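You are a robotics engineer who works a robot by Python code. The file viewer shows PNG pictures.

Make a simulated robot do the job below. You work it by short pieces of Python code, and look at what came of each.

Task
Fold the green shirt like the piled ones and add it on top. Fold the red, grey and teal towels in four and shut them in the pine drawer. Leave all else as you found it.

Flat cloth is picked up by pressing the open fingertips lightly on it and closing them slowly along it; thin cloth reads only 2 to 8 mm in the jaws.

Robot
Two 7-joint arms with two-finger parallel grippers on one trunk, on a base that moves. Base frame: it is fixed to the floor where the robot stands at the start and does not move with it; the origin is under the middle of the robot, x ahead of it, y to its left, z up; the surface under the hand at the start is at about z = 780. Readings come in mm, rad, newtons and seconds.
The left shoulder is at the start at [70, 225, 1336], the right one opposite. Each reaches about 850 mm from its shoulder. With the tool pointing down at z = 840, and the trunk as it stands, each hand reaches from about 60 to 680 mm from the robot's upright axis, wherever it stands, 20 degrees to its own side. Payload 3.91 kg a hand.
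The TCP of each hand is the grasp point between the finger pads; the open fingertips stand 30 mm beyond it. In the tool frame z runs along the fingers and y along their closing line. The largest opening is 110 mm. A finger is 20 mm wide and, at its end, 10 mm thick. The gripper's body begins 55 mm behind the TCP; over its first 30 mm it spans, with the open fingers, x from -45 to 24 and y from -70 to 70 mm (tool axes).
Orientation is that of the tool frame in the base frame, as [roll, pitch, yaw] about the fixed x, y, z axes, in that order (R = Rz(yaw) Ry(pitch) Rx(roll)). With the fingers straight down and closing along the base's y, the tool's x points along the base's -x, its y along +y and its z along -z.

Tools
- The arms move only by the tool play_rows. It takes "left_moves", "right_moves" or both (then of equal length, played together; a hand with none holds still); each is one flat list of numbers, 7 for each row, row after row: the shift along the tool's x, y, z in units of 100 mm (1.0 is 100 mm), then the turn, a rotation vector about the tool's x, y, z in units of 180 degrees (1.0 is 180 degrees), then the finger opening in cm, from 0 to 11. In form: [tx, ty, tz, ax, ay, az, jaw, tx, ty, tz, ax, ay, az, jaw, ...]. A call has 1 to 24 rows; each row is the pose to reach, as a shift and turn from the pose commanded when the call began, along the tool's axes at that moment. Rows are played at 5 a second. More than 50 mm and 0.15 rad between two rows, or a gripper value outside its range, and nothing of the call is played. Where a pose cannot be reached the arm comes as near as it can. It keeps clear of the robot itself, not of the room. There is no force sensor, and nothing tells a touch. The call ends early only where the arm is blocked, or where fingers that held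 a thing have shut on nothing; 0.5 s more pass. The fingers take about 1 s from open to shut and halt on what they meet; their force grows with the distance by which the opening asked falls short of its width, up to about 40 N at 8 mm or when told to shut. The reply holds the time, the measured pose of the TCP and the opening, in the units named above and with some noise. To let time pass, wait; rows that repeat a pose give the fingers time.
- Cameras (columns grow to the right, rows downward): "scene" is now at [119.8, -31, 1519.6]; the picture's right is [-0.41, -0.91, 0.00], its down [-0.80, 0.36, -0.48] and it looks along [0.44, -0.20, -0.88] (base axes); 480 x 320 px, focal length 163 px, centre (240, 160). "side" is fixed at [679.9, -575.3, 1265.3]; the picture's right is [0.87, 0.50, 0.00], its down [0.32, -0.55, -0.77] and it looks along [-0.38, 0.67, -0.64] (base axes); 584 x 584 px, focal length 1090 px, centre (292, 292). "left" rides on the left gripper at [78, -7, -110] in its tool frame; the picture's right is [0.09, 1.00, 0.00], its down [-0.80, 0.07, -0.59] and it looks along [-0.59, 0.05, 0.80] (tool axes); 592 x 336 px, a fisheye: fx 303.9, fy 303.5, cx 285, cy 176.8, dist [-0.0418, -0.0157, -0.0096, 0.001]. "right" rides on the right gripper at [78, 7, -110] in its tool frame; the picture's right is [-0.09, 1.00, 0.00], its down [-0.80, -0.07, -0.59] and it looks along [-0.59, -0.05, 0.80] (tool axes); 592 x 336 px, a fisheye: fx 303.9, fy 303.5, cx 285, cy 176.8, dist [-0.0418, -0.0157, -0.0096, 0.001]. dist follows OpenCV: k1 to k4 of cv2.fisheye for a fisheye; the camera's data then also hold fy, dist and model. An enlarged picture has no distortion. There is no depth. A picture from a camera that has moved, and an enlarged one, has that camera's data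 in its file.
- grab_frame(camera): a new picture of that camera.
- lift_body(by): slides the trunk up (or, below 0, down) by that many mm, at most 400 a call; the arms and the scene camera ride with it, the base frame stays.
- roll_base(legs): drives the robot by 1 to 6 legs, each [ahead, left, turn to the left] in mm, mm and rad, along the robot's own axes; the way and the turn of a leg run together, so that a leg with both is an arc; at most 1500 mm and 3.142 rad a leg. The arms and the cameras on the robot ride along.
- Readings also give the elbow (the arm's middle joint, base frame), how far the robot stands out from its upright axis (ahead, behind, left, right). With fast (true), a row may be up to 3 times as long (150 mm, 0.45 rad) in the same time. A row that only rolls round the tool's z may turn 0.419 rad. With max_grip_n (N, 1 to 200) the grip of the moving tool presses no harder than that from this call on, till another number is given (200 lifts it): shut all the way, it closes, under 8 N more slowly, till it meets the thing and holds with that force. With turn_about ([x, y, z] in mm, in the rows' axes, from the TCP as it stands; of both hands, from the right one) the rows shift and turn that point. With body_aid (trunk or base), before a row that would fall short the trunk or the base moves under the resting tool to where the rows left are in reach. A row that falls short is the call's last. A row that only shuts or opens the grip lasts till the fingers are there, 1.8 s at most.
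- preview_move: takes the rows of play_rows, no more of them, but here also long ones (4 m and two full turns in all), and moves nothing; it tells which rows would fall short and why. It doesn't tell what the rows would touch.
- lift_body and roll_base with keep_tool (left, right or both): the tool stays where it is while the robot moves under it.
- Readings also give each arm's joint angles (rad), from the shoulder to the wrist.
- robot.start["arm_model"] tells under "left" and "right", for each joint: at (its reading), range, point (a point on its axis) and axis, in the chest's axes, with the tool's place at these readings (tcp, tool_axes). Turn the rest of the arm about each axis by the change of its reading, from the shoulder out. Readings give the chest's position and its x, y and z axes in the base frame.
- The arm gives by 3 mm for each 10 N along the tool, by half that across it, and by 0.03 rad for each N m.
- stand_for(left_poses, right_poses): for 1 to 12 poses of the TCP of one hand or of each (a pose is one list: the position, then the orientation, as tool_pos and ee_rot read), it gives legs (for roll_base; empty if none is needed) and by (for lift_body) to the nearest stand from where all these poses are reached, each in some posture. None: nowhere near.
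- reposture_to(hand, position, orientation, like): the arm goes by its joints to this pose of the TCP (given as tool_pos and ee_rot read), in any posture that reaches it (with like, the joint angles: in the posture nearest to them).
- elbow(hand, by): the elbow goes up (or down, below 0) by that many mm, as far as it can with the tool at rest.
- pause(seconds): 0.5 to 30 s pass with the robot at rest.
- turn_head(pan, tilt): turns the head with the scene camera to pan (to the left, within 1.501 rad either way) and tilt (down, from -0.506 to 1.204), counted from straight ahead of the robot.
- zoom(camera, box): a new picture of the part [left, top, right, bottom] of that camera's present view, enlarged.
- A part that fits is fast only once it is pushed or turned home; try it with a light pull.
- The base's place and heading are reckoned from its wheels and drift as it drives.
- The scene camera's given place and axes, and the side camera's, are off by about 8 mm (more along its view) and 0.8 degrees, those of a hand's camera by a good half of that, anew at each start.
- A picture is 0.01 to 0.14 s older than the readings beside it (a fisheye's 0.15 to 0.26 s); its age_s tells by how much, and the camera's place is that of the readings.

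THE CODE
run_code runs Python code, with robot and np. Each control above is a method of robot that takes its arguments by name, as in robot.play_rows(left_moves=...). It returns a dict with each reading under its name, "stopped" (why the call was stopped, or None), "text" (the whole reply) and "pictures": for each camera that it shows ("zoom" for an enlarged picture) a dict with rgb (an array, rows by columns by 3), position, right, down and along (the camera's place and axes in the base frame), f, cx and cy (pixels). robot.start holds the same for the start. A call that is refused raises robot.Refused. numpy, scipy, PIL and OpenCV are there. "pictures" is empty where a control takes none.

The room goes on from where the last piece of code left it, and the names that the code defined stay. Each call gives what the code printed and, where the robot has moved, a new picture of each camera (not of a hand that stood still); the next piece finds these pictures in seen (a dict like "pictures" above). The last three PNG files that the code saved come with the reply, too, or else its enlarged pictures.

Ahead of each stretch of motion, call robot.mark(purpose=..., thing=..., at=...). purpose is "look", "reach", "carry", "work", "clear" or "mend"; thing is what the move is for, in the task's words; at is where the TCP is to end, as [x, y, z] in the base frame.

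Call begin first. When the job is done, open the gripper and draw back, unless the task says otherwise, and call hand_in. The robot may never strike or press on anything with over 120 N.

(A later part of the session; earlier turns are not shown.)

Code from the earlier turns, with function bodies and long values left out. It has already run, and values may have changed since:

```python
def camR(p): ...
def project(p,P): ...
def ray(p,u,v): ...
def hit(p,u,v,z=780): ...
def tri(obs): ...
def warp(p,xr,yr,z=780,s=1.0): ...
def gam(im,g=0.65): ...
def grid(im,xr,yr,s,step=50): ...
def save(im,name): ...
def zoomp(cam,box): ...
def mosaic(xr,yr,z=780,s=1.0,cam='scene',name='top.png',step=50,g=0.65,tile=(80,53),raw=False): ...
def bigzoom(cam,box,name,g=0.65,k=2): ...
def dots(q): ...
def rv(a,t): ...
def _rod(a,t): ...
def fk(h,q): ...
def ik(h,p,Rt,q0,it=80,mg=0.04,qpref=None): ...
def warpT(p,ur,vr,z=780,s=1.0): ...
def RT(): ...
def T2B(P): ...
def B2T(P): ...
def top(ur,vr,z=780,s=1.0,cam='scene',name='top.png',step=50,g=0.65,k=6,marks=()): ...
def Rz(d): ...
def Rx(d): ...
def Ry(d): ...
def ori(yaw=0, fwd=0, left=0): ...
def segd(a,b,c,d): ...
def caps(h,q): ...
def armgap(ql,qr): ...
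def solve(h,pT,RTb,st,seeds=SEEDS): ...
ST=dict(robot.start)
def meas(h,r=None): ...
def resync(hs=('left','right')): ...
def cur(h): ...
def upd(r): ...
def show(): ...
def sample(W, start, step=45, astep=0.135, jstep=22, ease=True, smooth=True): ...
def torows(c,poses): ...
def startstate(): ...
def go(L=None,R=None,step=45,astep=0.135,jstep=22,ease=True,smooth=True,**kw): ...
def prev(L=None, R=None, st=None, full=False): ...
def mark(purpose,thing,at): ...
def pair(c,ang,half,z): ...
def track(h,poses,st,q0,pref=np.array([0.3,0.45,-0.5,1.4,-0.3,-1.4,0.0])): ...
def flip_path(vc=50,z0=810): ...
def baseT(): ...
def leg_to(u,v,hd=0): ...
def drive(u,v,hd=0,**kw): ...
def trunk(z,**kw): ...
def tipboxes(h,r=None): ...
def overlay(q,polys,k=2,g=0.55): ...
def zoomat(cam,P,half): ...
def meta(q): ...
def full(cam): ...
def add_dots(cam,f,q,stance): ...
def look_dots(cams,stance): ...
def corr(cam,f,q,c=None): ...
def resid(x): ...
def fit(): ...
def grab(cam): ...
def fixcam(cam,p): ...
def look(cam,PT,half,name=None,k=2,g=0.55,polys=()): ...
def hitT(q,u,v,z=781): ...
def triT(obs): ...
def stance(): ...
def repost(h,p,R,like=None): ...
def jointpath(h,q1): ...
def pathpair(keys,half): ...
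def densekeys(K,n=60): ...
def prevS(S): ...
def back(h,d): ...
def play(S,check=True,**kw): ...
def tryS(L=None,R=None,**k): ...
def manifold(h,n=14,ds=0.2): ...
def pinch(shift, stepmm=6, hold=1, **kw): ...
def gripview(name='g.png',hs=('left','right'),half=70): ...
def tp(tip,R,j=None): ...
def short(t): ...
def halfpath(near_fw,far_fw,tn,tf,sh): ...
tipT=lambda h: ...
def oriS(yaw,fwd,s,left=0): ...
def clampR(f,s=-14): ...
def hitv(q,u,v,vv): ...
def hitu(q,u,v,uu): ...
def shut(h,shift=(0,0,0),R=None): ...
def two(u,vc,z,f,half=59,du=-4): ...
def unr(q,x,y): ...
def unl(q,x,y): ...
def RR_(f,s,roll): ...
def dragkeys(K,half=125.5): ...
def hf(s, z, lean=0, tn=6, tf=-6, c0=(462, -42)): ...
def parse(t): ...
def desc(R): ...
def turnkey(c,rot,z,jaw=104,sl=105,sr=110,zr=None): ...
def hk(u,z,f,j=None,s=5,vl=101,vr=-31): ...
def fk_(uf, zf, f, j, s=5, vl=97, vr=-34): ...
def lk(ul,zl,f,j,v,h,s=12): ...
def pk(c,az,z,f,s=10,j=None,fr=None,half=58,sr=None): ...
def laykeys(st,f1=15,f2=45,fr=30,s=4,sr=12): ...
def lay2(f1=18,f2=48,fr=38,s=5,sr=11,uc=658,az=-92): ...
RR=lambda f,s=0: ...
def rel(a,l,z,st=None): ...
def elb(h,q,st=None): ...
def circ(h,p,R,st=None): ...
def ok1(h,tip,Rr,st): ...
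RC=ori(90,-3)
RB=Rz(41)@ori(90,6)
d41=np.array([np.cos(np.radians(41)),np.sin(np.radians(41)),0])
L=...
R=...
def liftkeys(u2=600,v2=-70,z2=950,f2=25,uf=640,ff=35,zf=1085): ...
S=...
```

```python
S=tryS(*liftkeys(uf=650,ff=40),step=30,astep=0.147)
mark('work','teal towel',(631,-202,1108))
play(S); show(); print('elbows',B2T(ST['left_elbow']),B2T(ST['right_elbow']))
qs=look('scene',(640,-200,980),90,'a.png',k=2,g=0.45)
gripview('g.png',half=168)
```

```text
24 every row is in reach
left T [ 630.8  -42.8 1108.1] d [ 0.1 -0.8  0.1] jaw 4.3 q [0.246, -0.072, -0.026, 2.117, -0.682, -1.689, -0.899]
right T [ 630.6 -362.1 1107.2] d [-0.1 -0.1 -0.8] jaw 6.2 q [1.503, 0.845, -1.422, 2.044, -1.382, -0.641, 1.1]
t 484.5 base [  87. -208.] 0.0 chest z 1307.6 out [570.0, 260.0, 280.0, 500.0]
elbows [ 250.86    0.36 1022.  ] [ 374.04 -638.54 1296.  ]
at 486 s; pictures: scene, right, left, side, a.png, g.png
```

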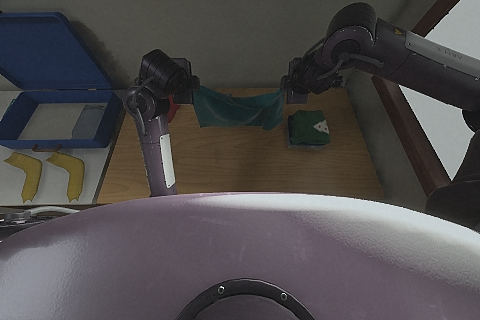

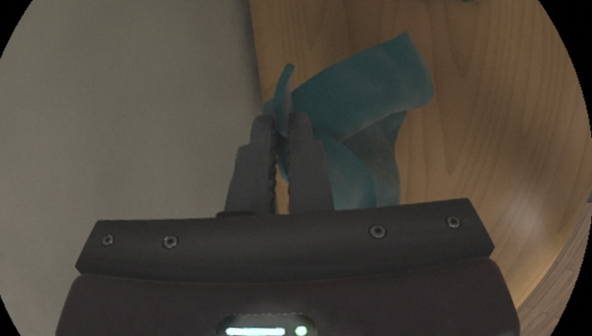

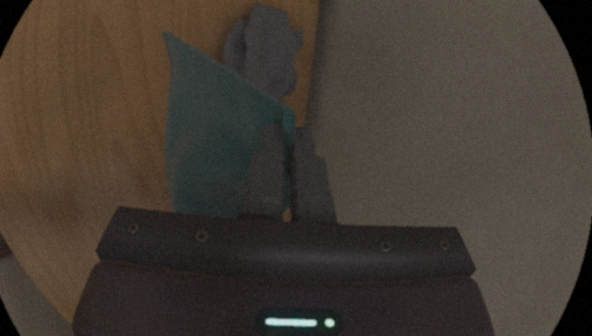

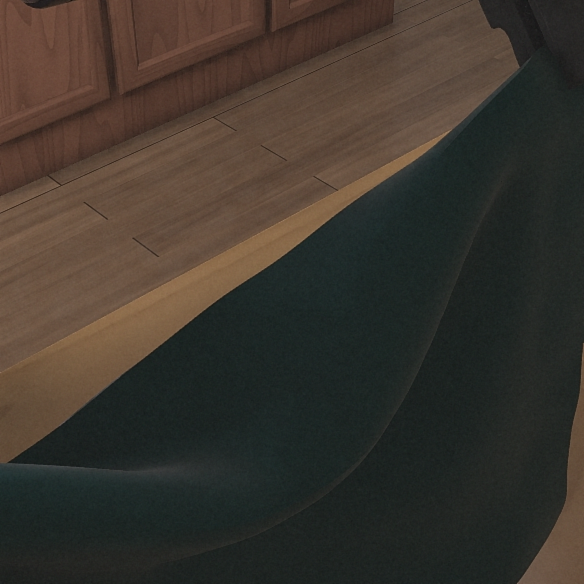

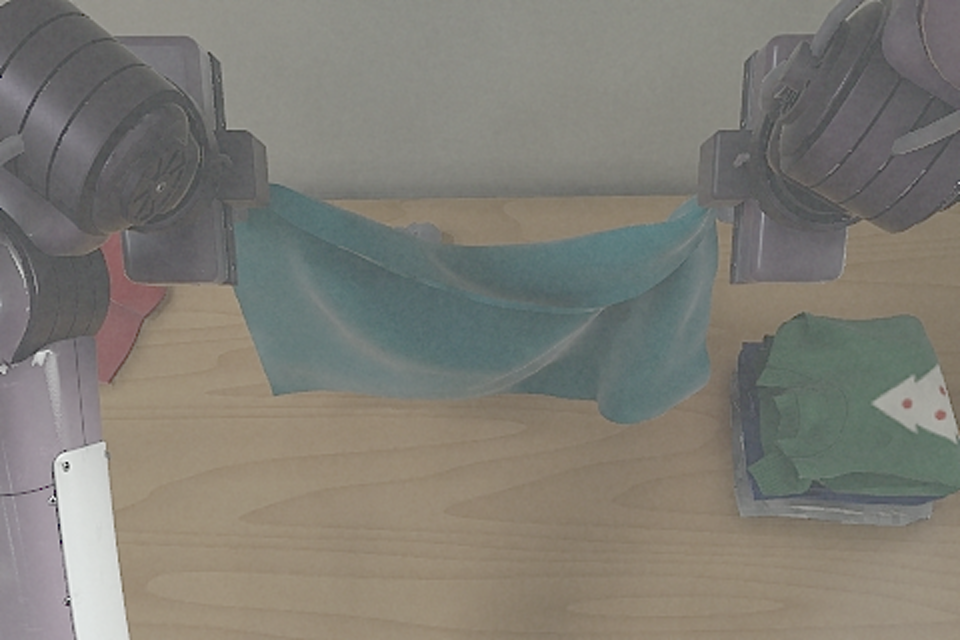

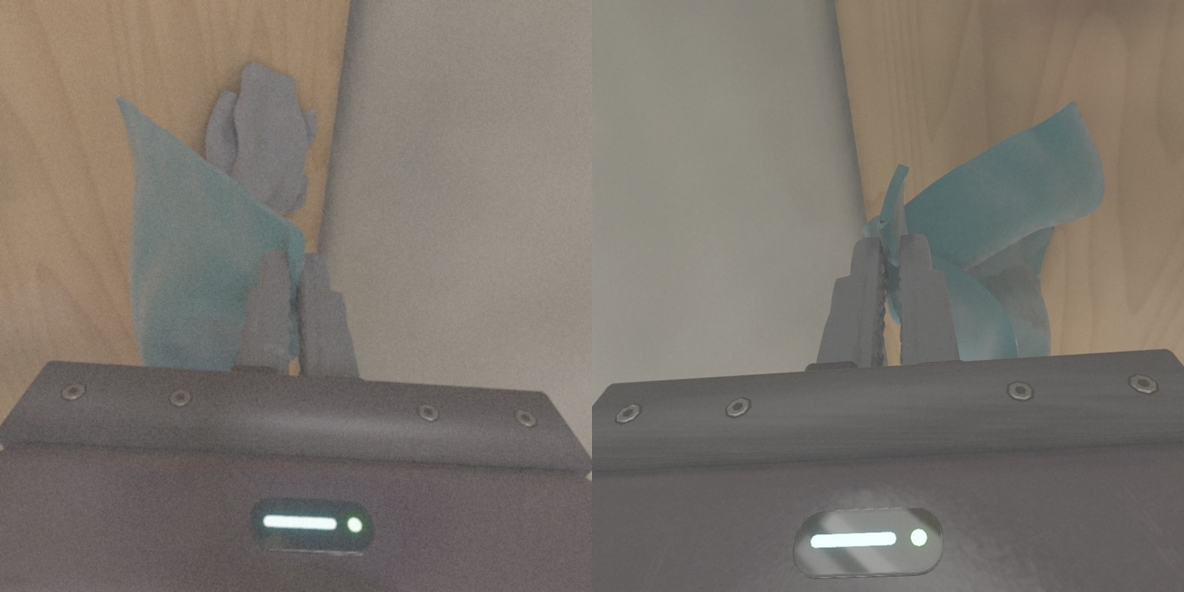

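```python
pts=[(262,208),(330,243),(400,277),(470,298),(540,307),(600,307),(640,295),(675,262),(705,215)]
for u in (610,625,640,655):
    P=np.array([hitu(qs,x,y,u) for x,y in pts]); P[0]=tipT('left');P[-1]=tipT('right')
    print(u,P[4].round(0),np.linalg.norm(np.diff(P,axis=0),axis=1).sum().round(0))
ql=look('left',cur('left')[0]+cur('left')[1][:,2]*25,168,k=1); qr=look('right',cur('right')[0]+cur('right')[1][:,2]*25,168,k=1)
print('bottom left',triT([(qs,274,394),(ql,120,98)]))
print('bottom right',[triT([(qs,*a),(qr,1075-592,103)]) for a in [(708,378),(705,350),(620,422)]])
```

```text
610 [ 610. -241. 1028.] 383.0
625 [ 625. -242. 1011.] 379.0
640 [ 640. -244.  994.] 389.0
655 [ 655. -245.  977.] 415.0
bottom left (array([674.1, -13.1, 840.5]), array([0.9, 0.9]))
bottom right [(array([ 650.3, -388. ,  897.6]), array([0.7, 0.7])), (array([ 649.4, -385.7,  923.1]), array([8.9, 8.9])), (array([ 716.5, -350.5,  722.2]), array([9.2, 9.2]))]
at 490 s; pictures: 1925_zoom.png, 1927_zoom.png
```

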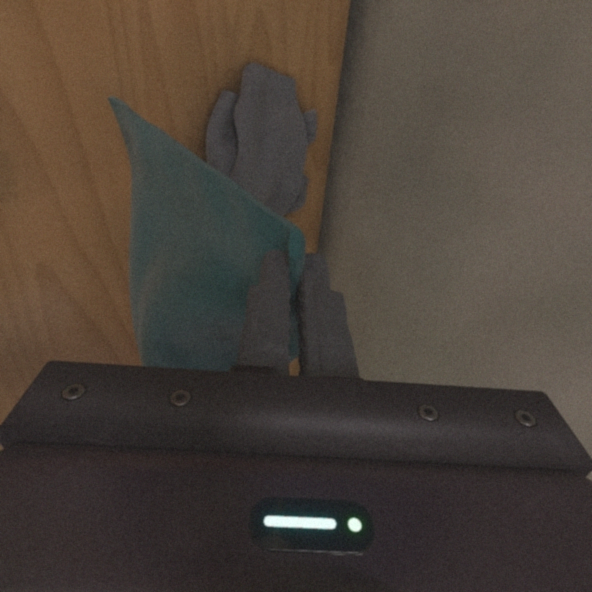

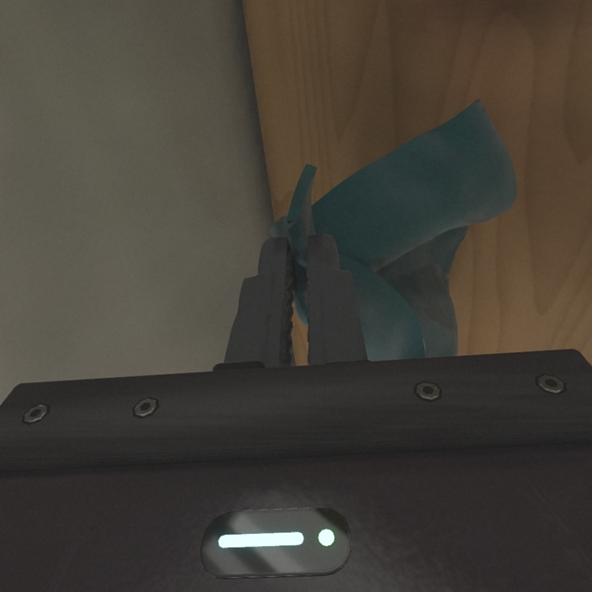

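```python
go([tp((650,-10,1075),ori(-90,40),0)],[tp((650,-380,1075),ori(90,40),0)],step=12); show()
qs=look('scene',(640,-200,980),90,'a.png',k=2,g=0.45)
gripview('g.png',half=168)
```

```text
left T [ 630.4  -10.5 1097.7] d [-0.3 -0.5 -0.3] jaw 4.3 q [0.206, -0.103, 0.091, 2.124, -0.703, -1.641, -0.997]
right T [ 630.5 -378.9 1097.1] d [-0.2  1.1 -0.9] jaw 6.2 q [1.524, 0.911, -1.494, 2.059, -1.286, -0.635, 1.037]
t 490.9 base [  87. -208.] 0.0 chest z 1310.2 out [570.0, 260.0, 290.0, 520.0]
at 493 s; pictures: scene, right, left, side, a.png, g.png
```

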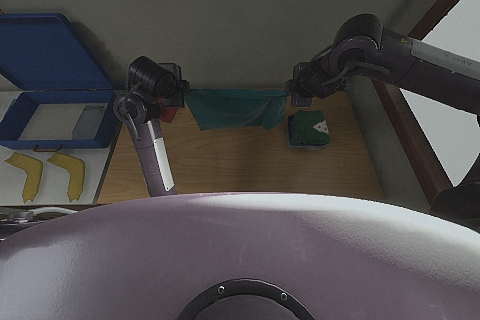

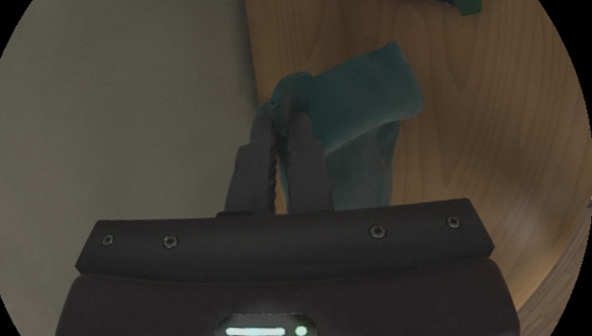

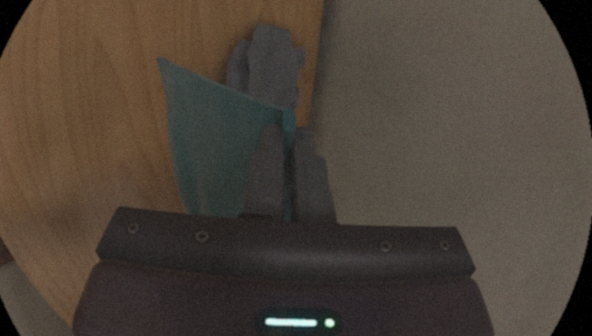

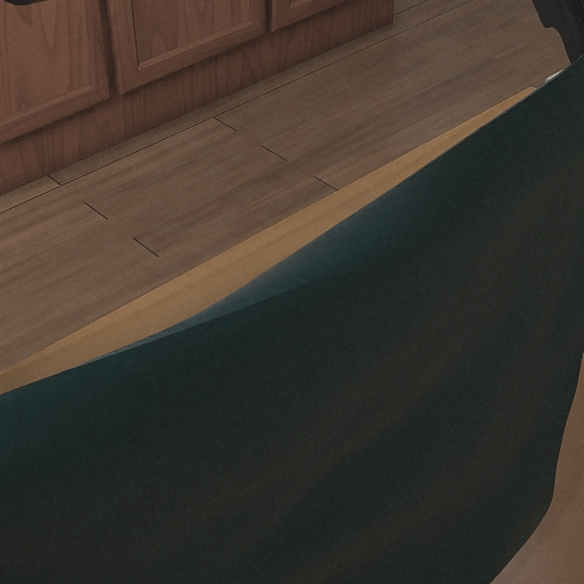

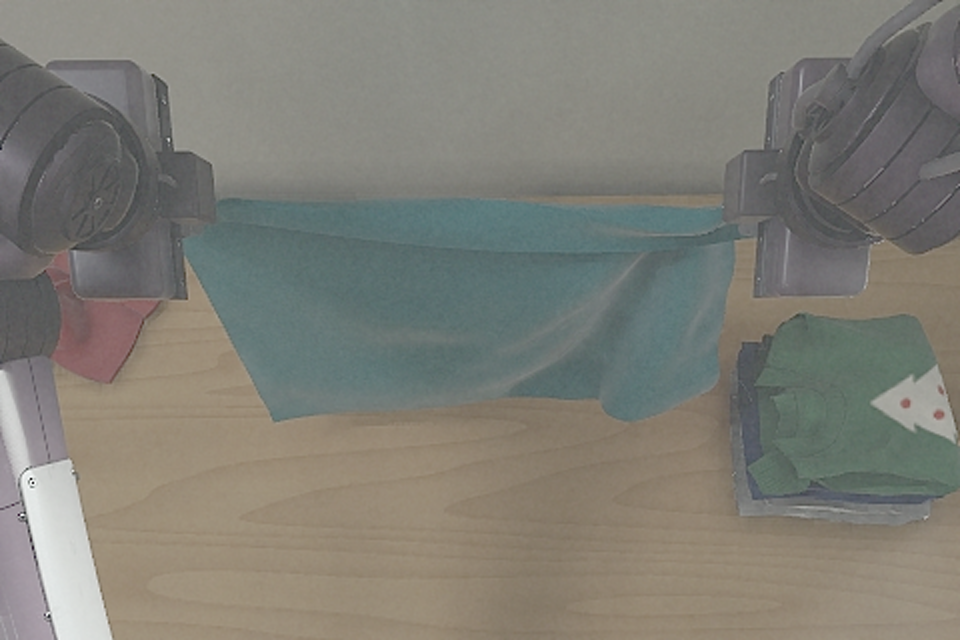

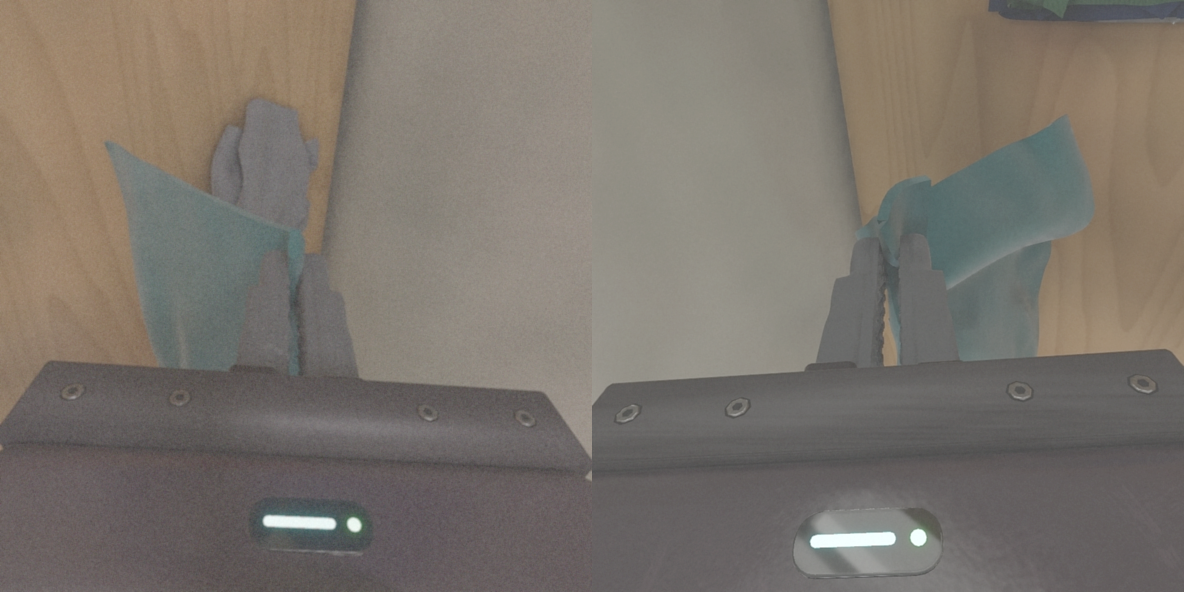

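```python
def two(K,vl=-10,vr=-378,j=0):
    return [tp((a,vl,b),ori(-90,f),j) for a,b,c,d,f in K],[tp((c,vr,d),ori(90,f),j) for a,b,c,d,f in K]
K=[(650,1062,650,1025,40),(632,1025,632,984,40),(585,982,588,942,38),(520,925,530,890,34),(445,872,468,846,30)]
S=tryS(*two(K),step=22)
K2=K+[(480,905,490,865,15),(560,860,530,830,-10),(590,800,545,800,-20)]
print(short(prev(*two(K2))))
```

```text
17 every row is in reach
OK
at 494 s; pictures: scene, side
```

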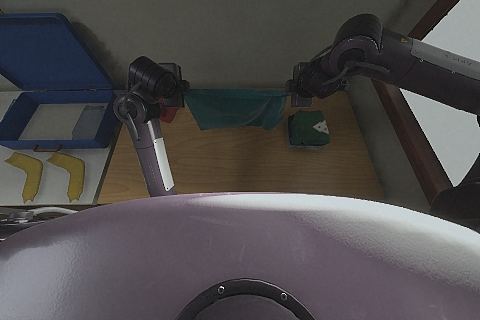

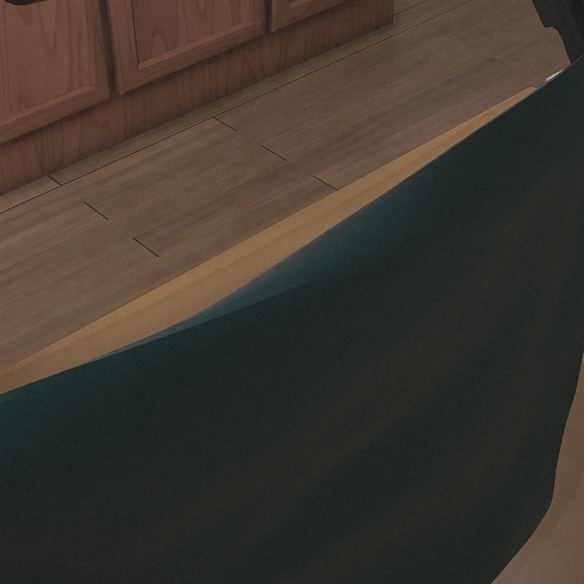

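```python
mark('work','teal towel',(440,-194,885))
play(S); show(); print('elbows',B2T(ST['left_elbow']),B2T(ST['right_elbow']))
c=top((380,760),(-460,60),z=784,s=1.9,cam='scene',name='c.png',step=20,g=0.45)
gripview('g.png',half=168)
```

```text
left T [430.4 -10.7 898.1] d [ 0.4 -0.7  0.1] jaw 3.9 q [-0.442, 0.887, -0.463, 2.327, -0.061, -1.121, -0.55]
right T [ 453.  -376.8  870.6] d [-0.   1.2 -1.4] jaw 6.2 q [1.105, 1.025, -1.981, 2.187, -0.433, -1.038, 0.597]
t 498.3 base [  87. -208.] 0.0 chest z 1309.2 out [390.0, 260.0, 530.0, 540.0]
elbows [  90.07  249.22 1124.  ] [ 310.52 -673.65 1225.  ]
at 498 s; pictures: scene, right, left, side, c.png, g.png
```

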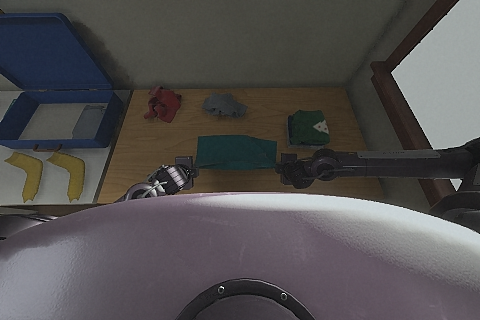

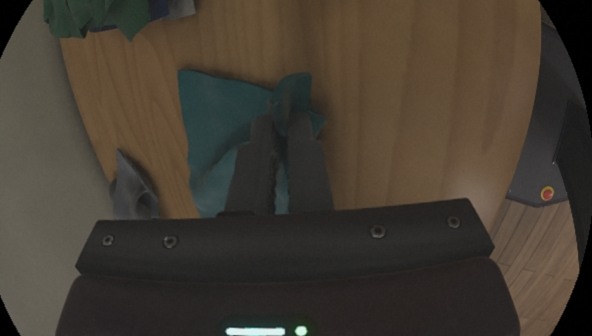

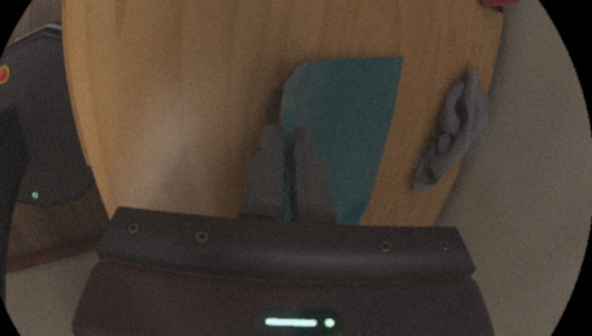

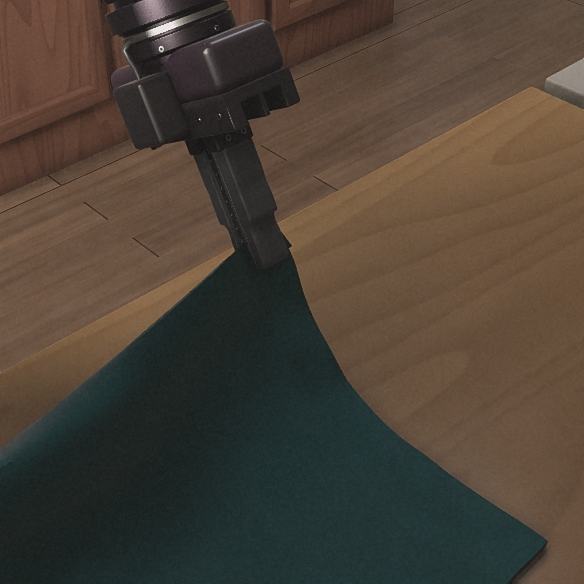

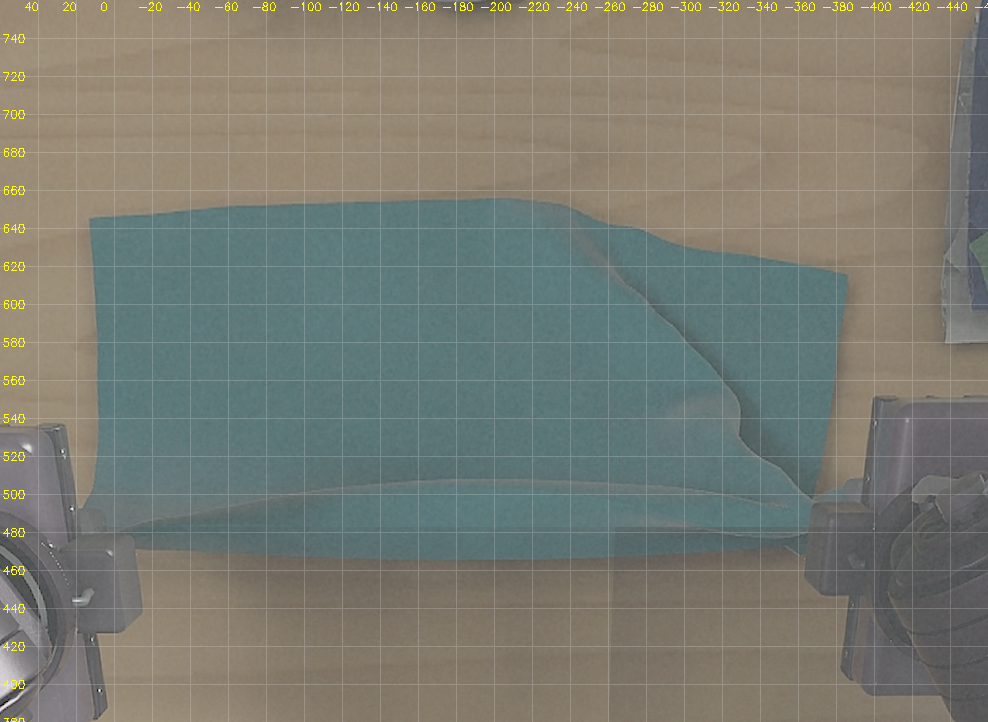

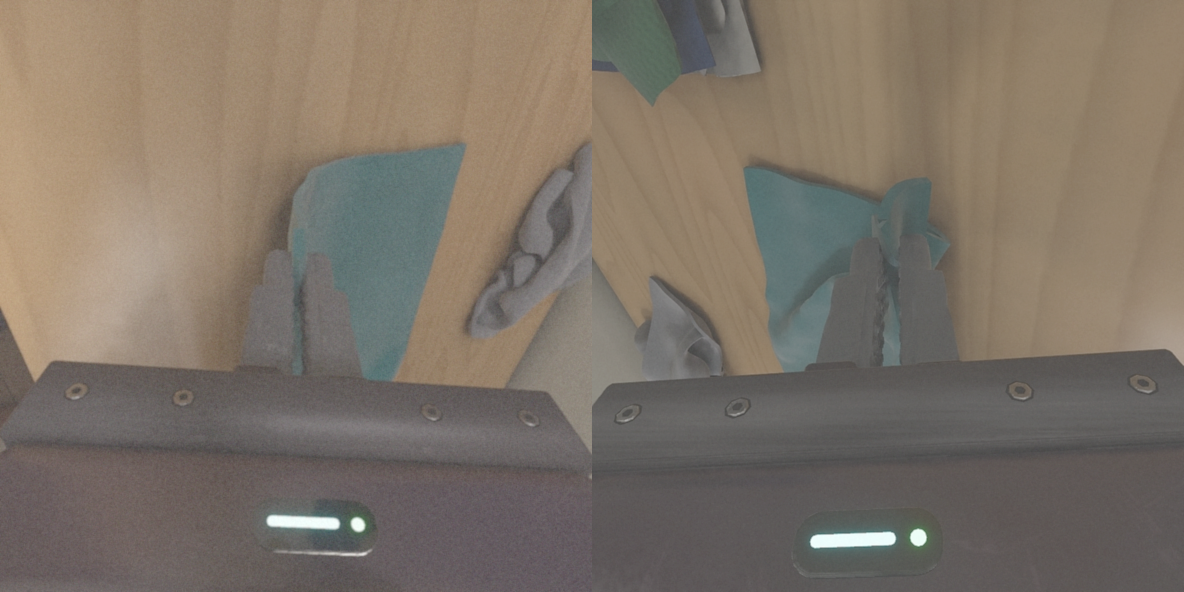

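```python
L=[tp((420,-10,845),ori(-90,24),0),tp((402,-10,812),ori(-90,18),0)]
R=[tp((474,-380,825),ori(90,26),0),tp((478,-382,803),ori(90,20),0)]
R2=[tp((470,-382,803),ori(90,20),40)]
R3=[tp((440,-386,800),ori(90,14),40),tp((400,-392,800),ori(90,8),40)]
print(short(prev(L+[(None,None,None)]*3,R+R2+R3)))
mark('mend','teal towel',(396,-392,830))
go(L,R,step=20); go(None,R2,jstep=45); show()
r0=look('right',(450,-385,790),130,'a.png',k=1.2,g=0.45)
c=top((340,720),(-460,60),z=784,s=1.9,cam='scene',name='c.png',step=20,g=0.45)
```

```text
OK
left T [392.4 -10.7 840.6] d [-0.3 -0.7  0.1] jaw 3.9 q [-0.534, 0.642, -0.305, 2.199, -0.384, -1.164, -0.532]
right T [ 460.2 -381.5  829.6] d [ 0.4  0.5 -1.6] jaw 40.2 q [1.04, 0.93, -1.857, 2.007, -0.71, -0.845, 0.763]
t 500.5 base [  87. -208.] 0.0 chest z 1310.0 out [410.0, 260.0, 480.0, 530.0]
at 501 s; pictures: scene, right, left, side, a.png, c.png
```

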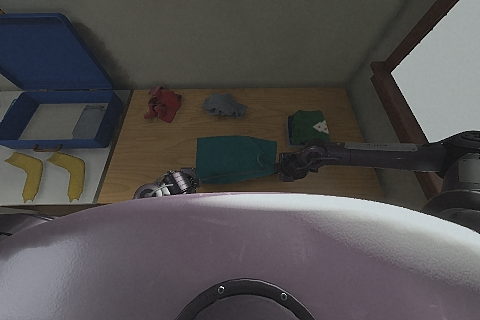

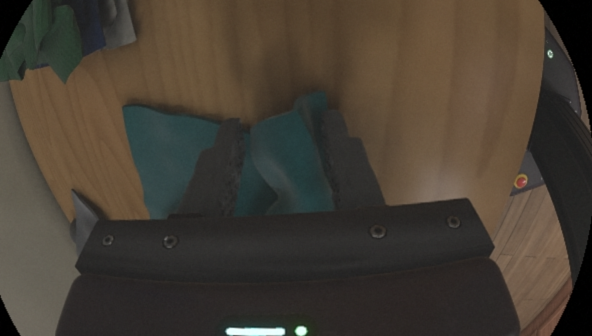

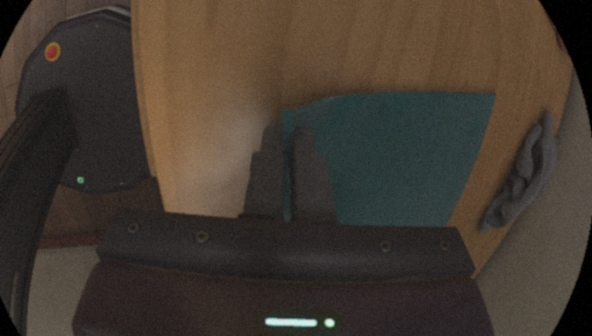

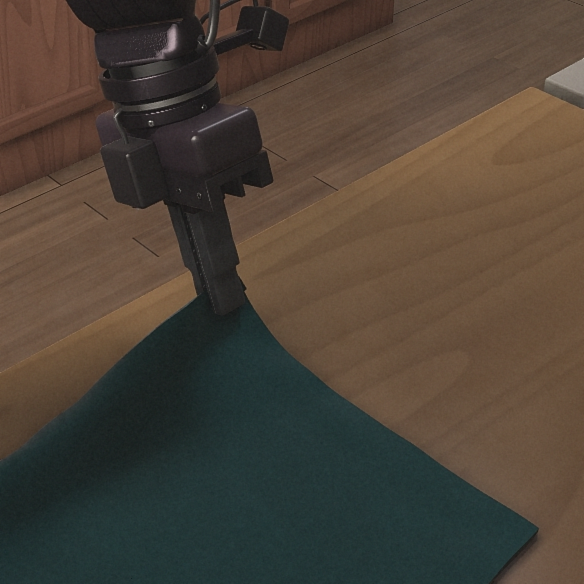

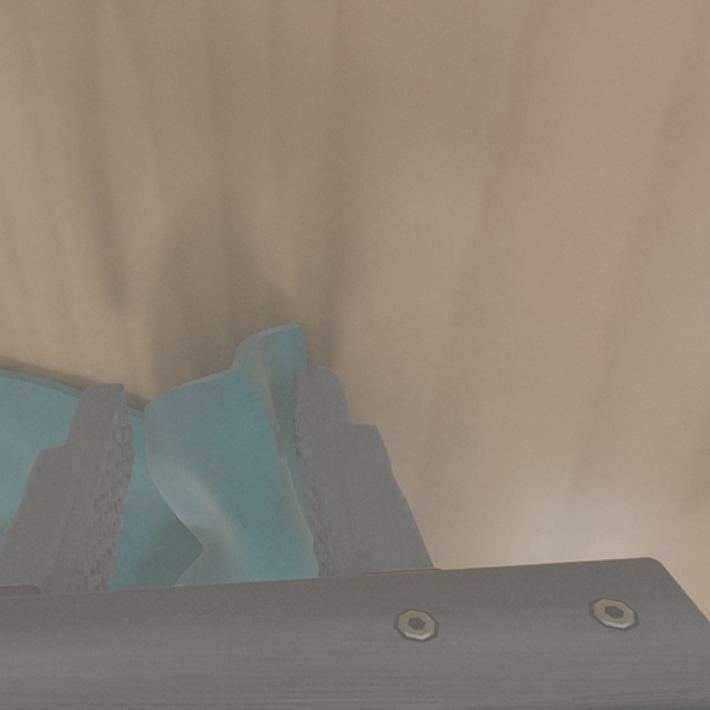

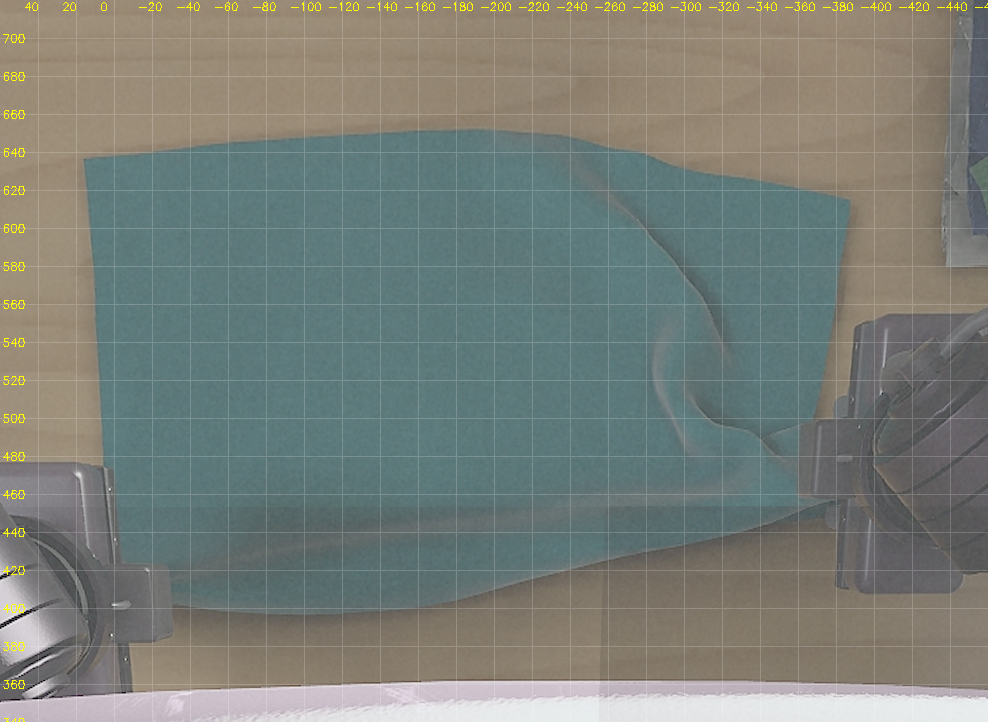

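```python
R3=[tp((450,-385,804),ori(90,13),40),tp((436,-386,812),ori(90,6),40)]
go(None,R3,step=15); show()
b=top((380,540),(-450,-300),z=786,s=5,cam='right',name='b.png',step=10,k=4,g=0.45)
c=top((380,560),(-440,-240),z=786,s=4,cam='scene',name='c.png',step=10,g=0.45)
r0=look('right',(450,-385,790),80,'a.png',k=1.2,g=0.45)
```

```text
left T [392.9 -10.9 840.9] d [ 0.1 -0.9  0.4] jaw 3.9 q [-0.534, 0.644, -0.309, 2.199, -0.38, -1.162, -0.532]
right T [ 433.6 -385.4  840. ] d [ 0.8  0.6 -1.8] jaw 40.2 q [1.091, 0.895, -1.787, 1.988, -1.054, -0.593, 0.976]
t 502.0 base [  87. -208.] 0.0 chest z 1310.4 out [420.0, 260.0, 480.0, 520.0]
at 502 s; pictures: scene, right, side, b.png, c.png, a.png
```

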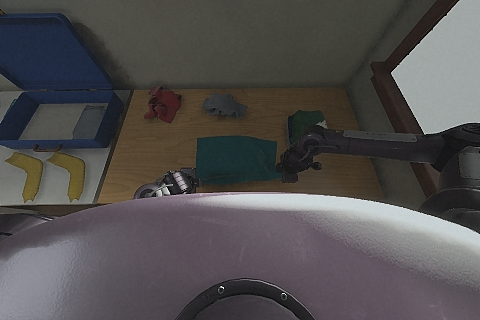

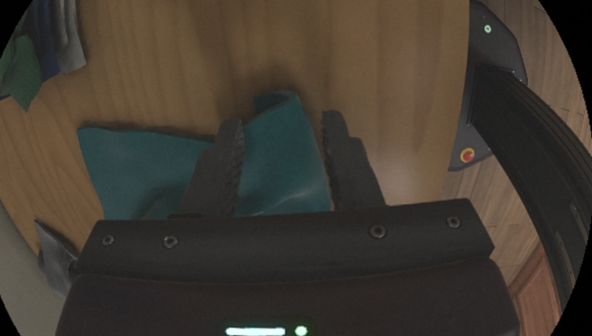

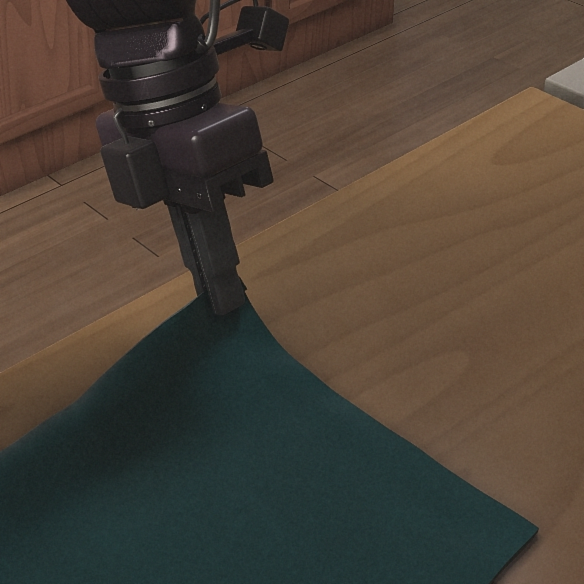

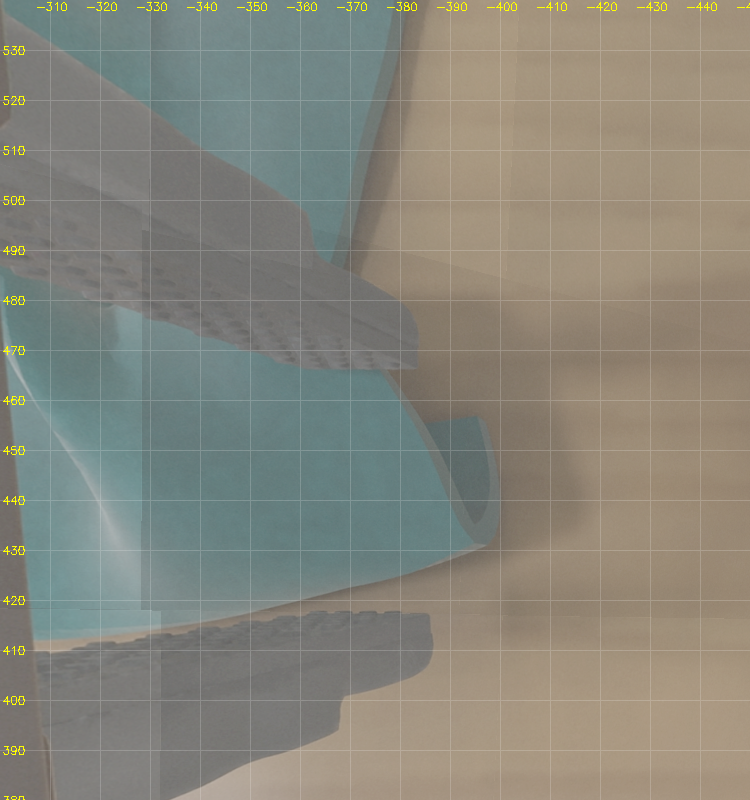

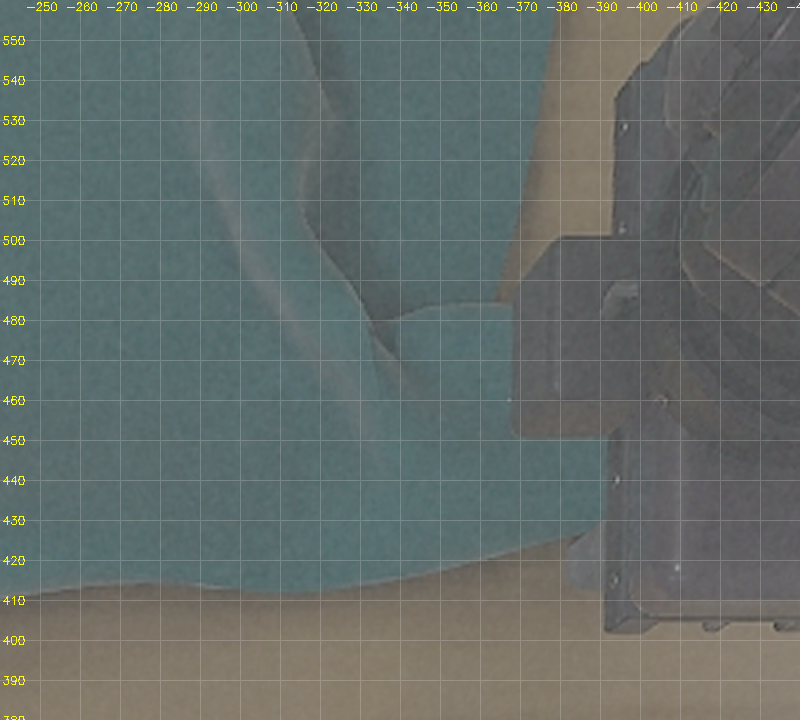

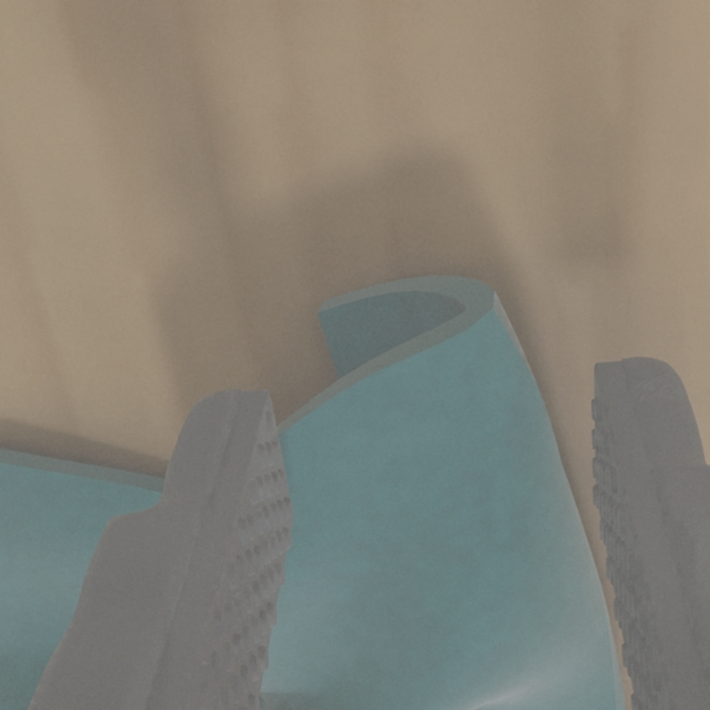

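```python
RB=Rz(14)@ori(90,6)
mark('reach','teal towel',(430,-381,815))
go(None,[tp((433,-381,797),RB,28),tp((433,-381,786.5),RB,28)],step=10); show()
r0=look('right',(433,-381,790),80,None,k=1,g=0.45)
d14=np.array([np.cos(np.radians(14)),np.sin(np.radians(14)),0])
pinch({'right':9*d14},stepmm=6); show()
r1=look('right',(433,-381,790),80,None,k=1,g=0.45)
save(np.hstack([r0['im'],r1['im']]),'g.png')
```

```text
left T [392.5 -10.9 841. ] d [-0.2 -0.9  0.5] jaw 3.9 q [-0.534, 0.644, -0.309, 2.197, -0.38, -1.162, -0.532]
right T [ 430.1 -381.1  815.2] d [ 0.2  0.7 -1.1] jaw 28.5 q [1.066, 0.874, -1.84, 1.932, -0.939, -0.593, 0.667]
t 503.2 base [  87. -208.] 0.0 chest z 1310.5 out [410.0, 260.0, 480.0, 520.0]
left T [392.5 -10.6 840.7] d [-0.3 -0.6  0.2] jaw 3.9 q [-0.532, 0.642, -0.307, 2.196, -0.382, -1.162, -0.532]
right T [ 437.7 -378.3  817.2] d [-0.9  1.2  0.9] jaw 7.8 q [1.073, 0.862, -1.827, 1.913, -0.949, -0.574, 0.663]
t 505.1 base [  87. -208.] 0.0 chest z 1310.4 out [420.0, 260.0, 480.0, 510.0]
at 505 s; pictures: scene, right, side, g.png
```

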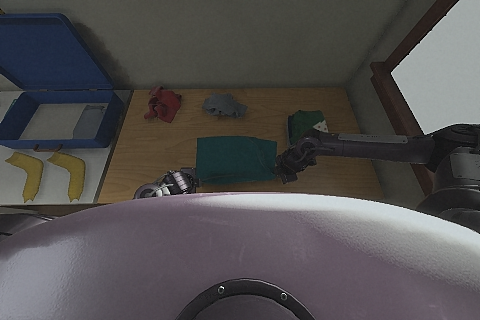

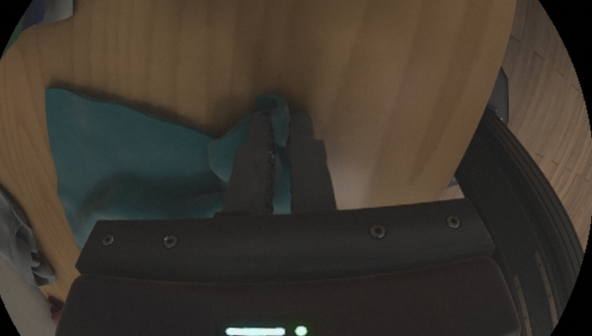

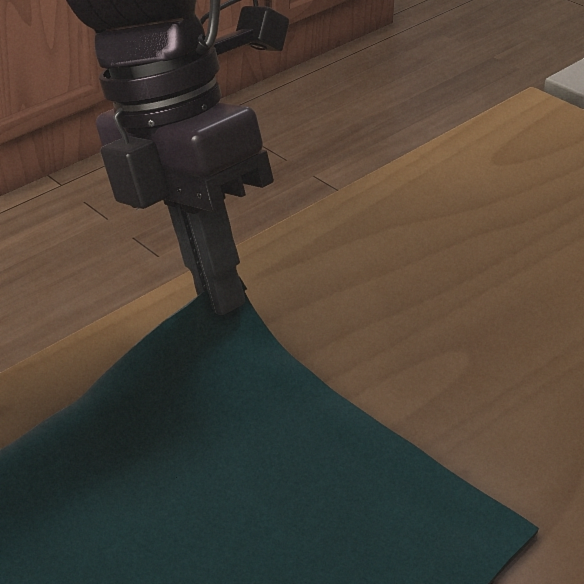

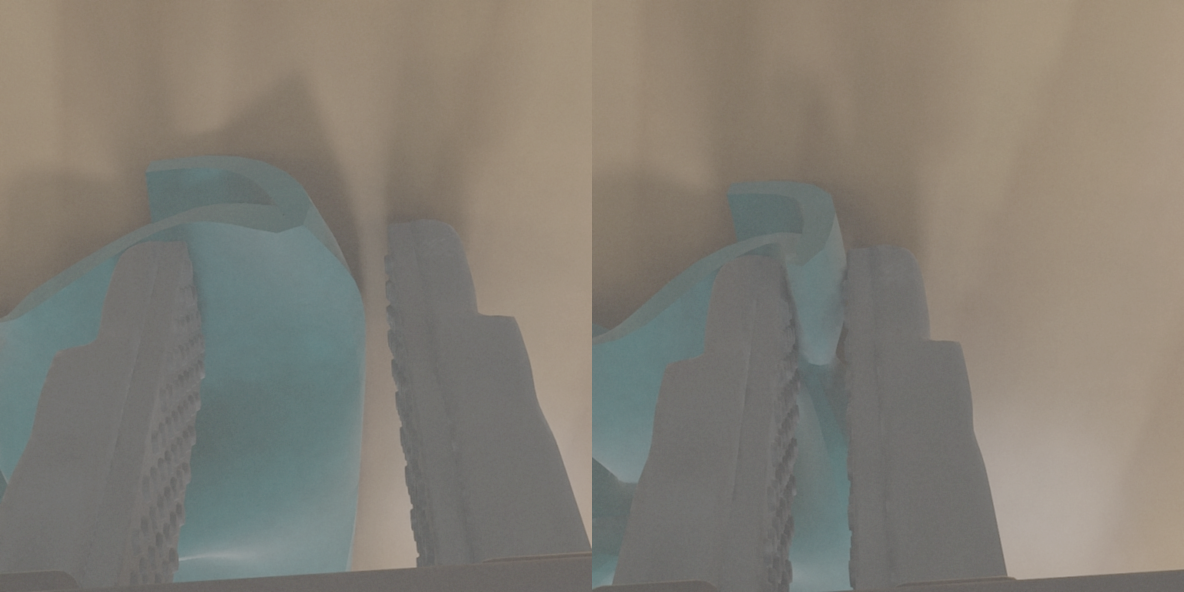

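```python
L=[tp((402,-10,850),ori(-90,16),0),tp((415,-10,925),ori(-90,12),0)]
R=[tp((428,-390,822),Rz(6)@ori(90,8),0),tp((428,-397,892),ori(90,10),0)]
S=tryS(L,R,step=20)
mark('work','teal towel',(415,-203,938))
play(S); show(); print('elbows',B2T(ST['left_elbow']),B2T(ST['right_elbow']))
c=top((340,720),(-460,60),z=784,s=1.9,cam='scene',name='c.png',step=20,g=0.45)
gripview('g.png',half=168)
```

```text
7 every row is in reach
left T [408.  -12.3 954.9] d [-0.7 -2.3  0.6] jaw 3.9 q [-0.527, -0.106, 0.019, 2.436, -0.469, -1.707, -1.196]
right T [ 422.8 -396.8  920.8] d [ 0.   0.2 -0.7] jaw 4.3 q [1.204, 1.035, -1.705, 2.26, -1.243, -0.593, 1.143]
t 507.4 base [  87. -208.] 0.0 chest z 1310.0 out [390.0, 260.0, 290.0, 540.0]
elbows [  26.01   -9.83 1042.  ] [ 318.39 -675.43 1247.  ]
at 508 s; pictures: scene, right, left, side, c.png, g.png
```

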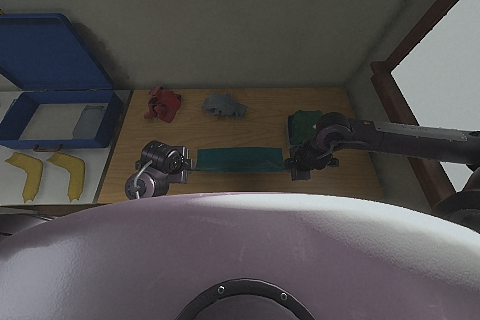

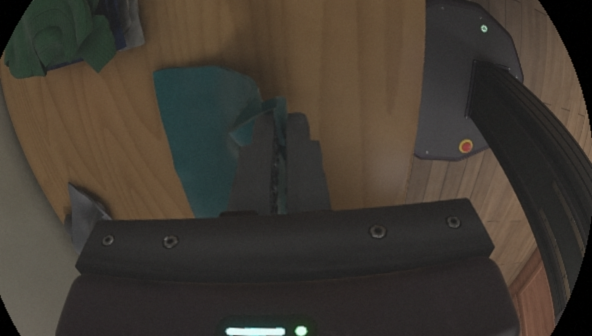

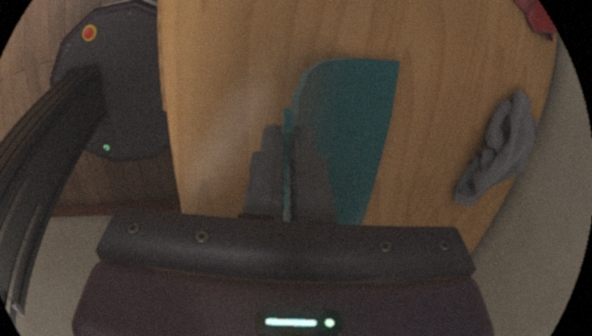

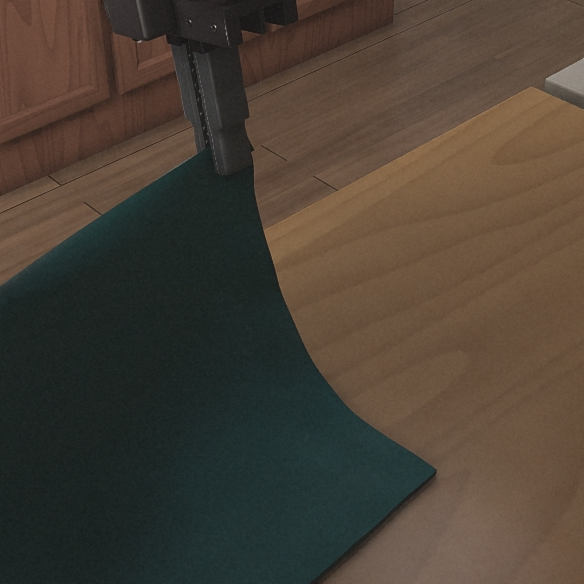

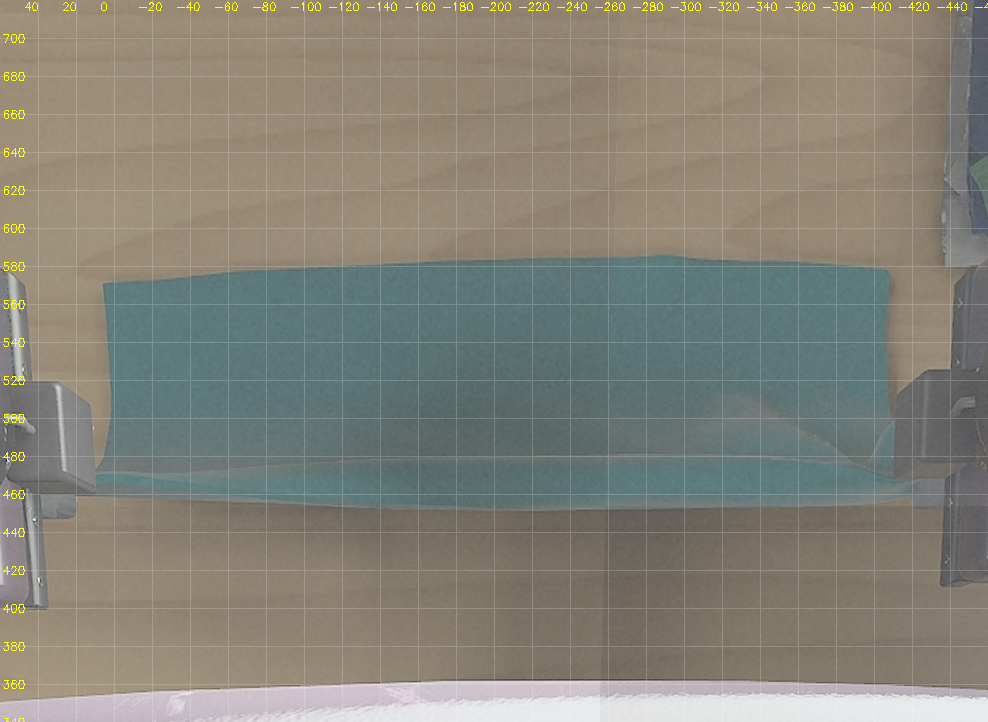

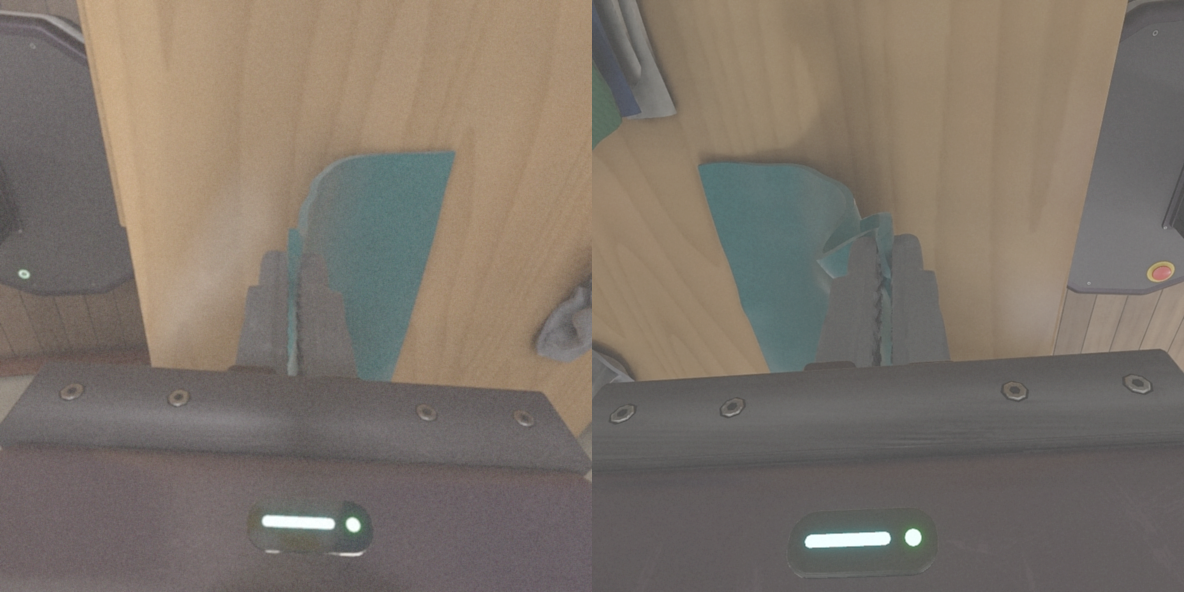

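```python
r1=look('right',tipT('right'),50,'a.png',k=1.5,g=0.45)
qs=look('scene',tipT('right'),22,'b.png',k=1.8,g=0.45)
l1=look('left',tipT('left'),50,'c.png',k=1.2,g=0.45)
print(tipT('left'),tipT('right'))
```

```text
[414.34 -12.41 925.57] [ 428.15 -396.61  891.28]
at 508 s; pictures: a.png, b.png, c.png
```

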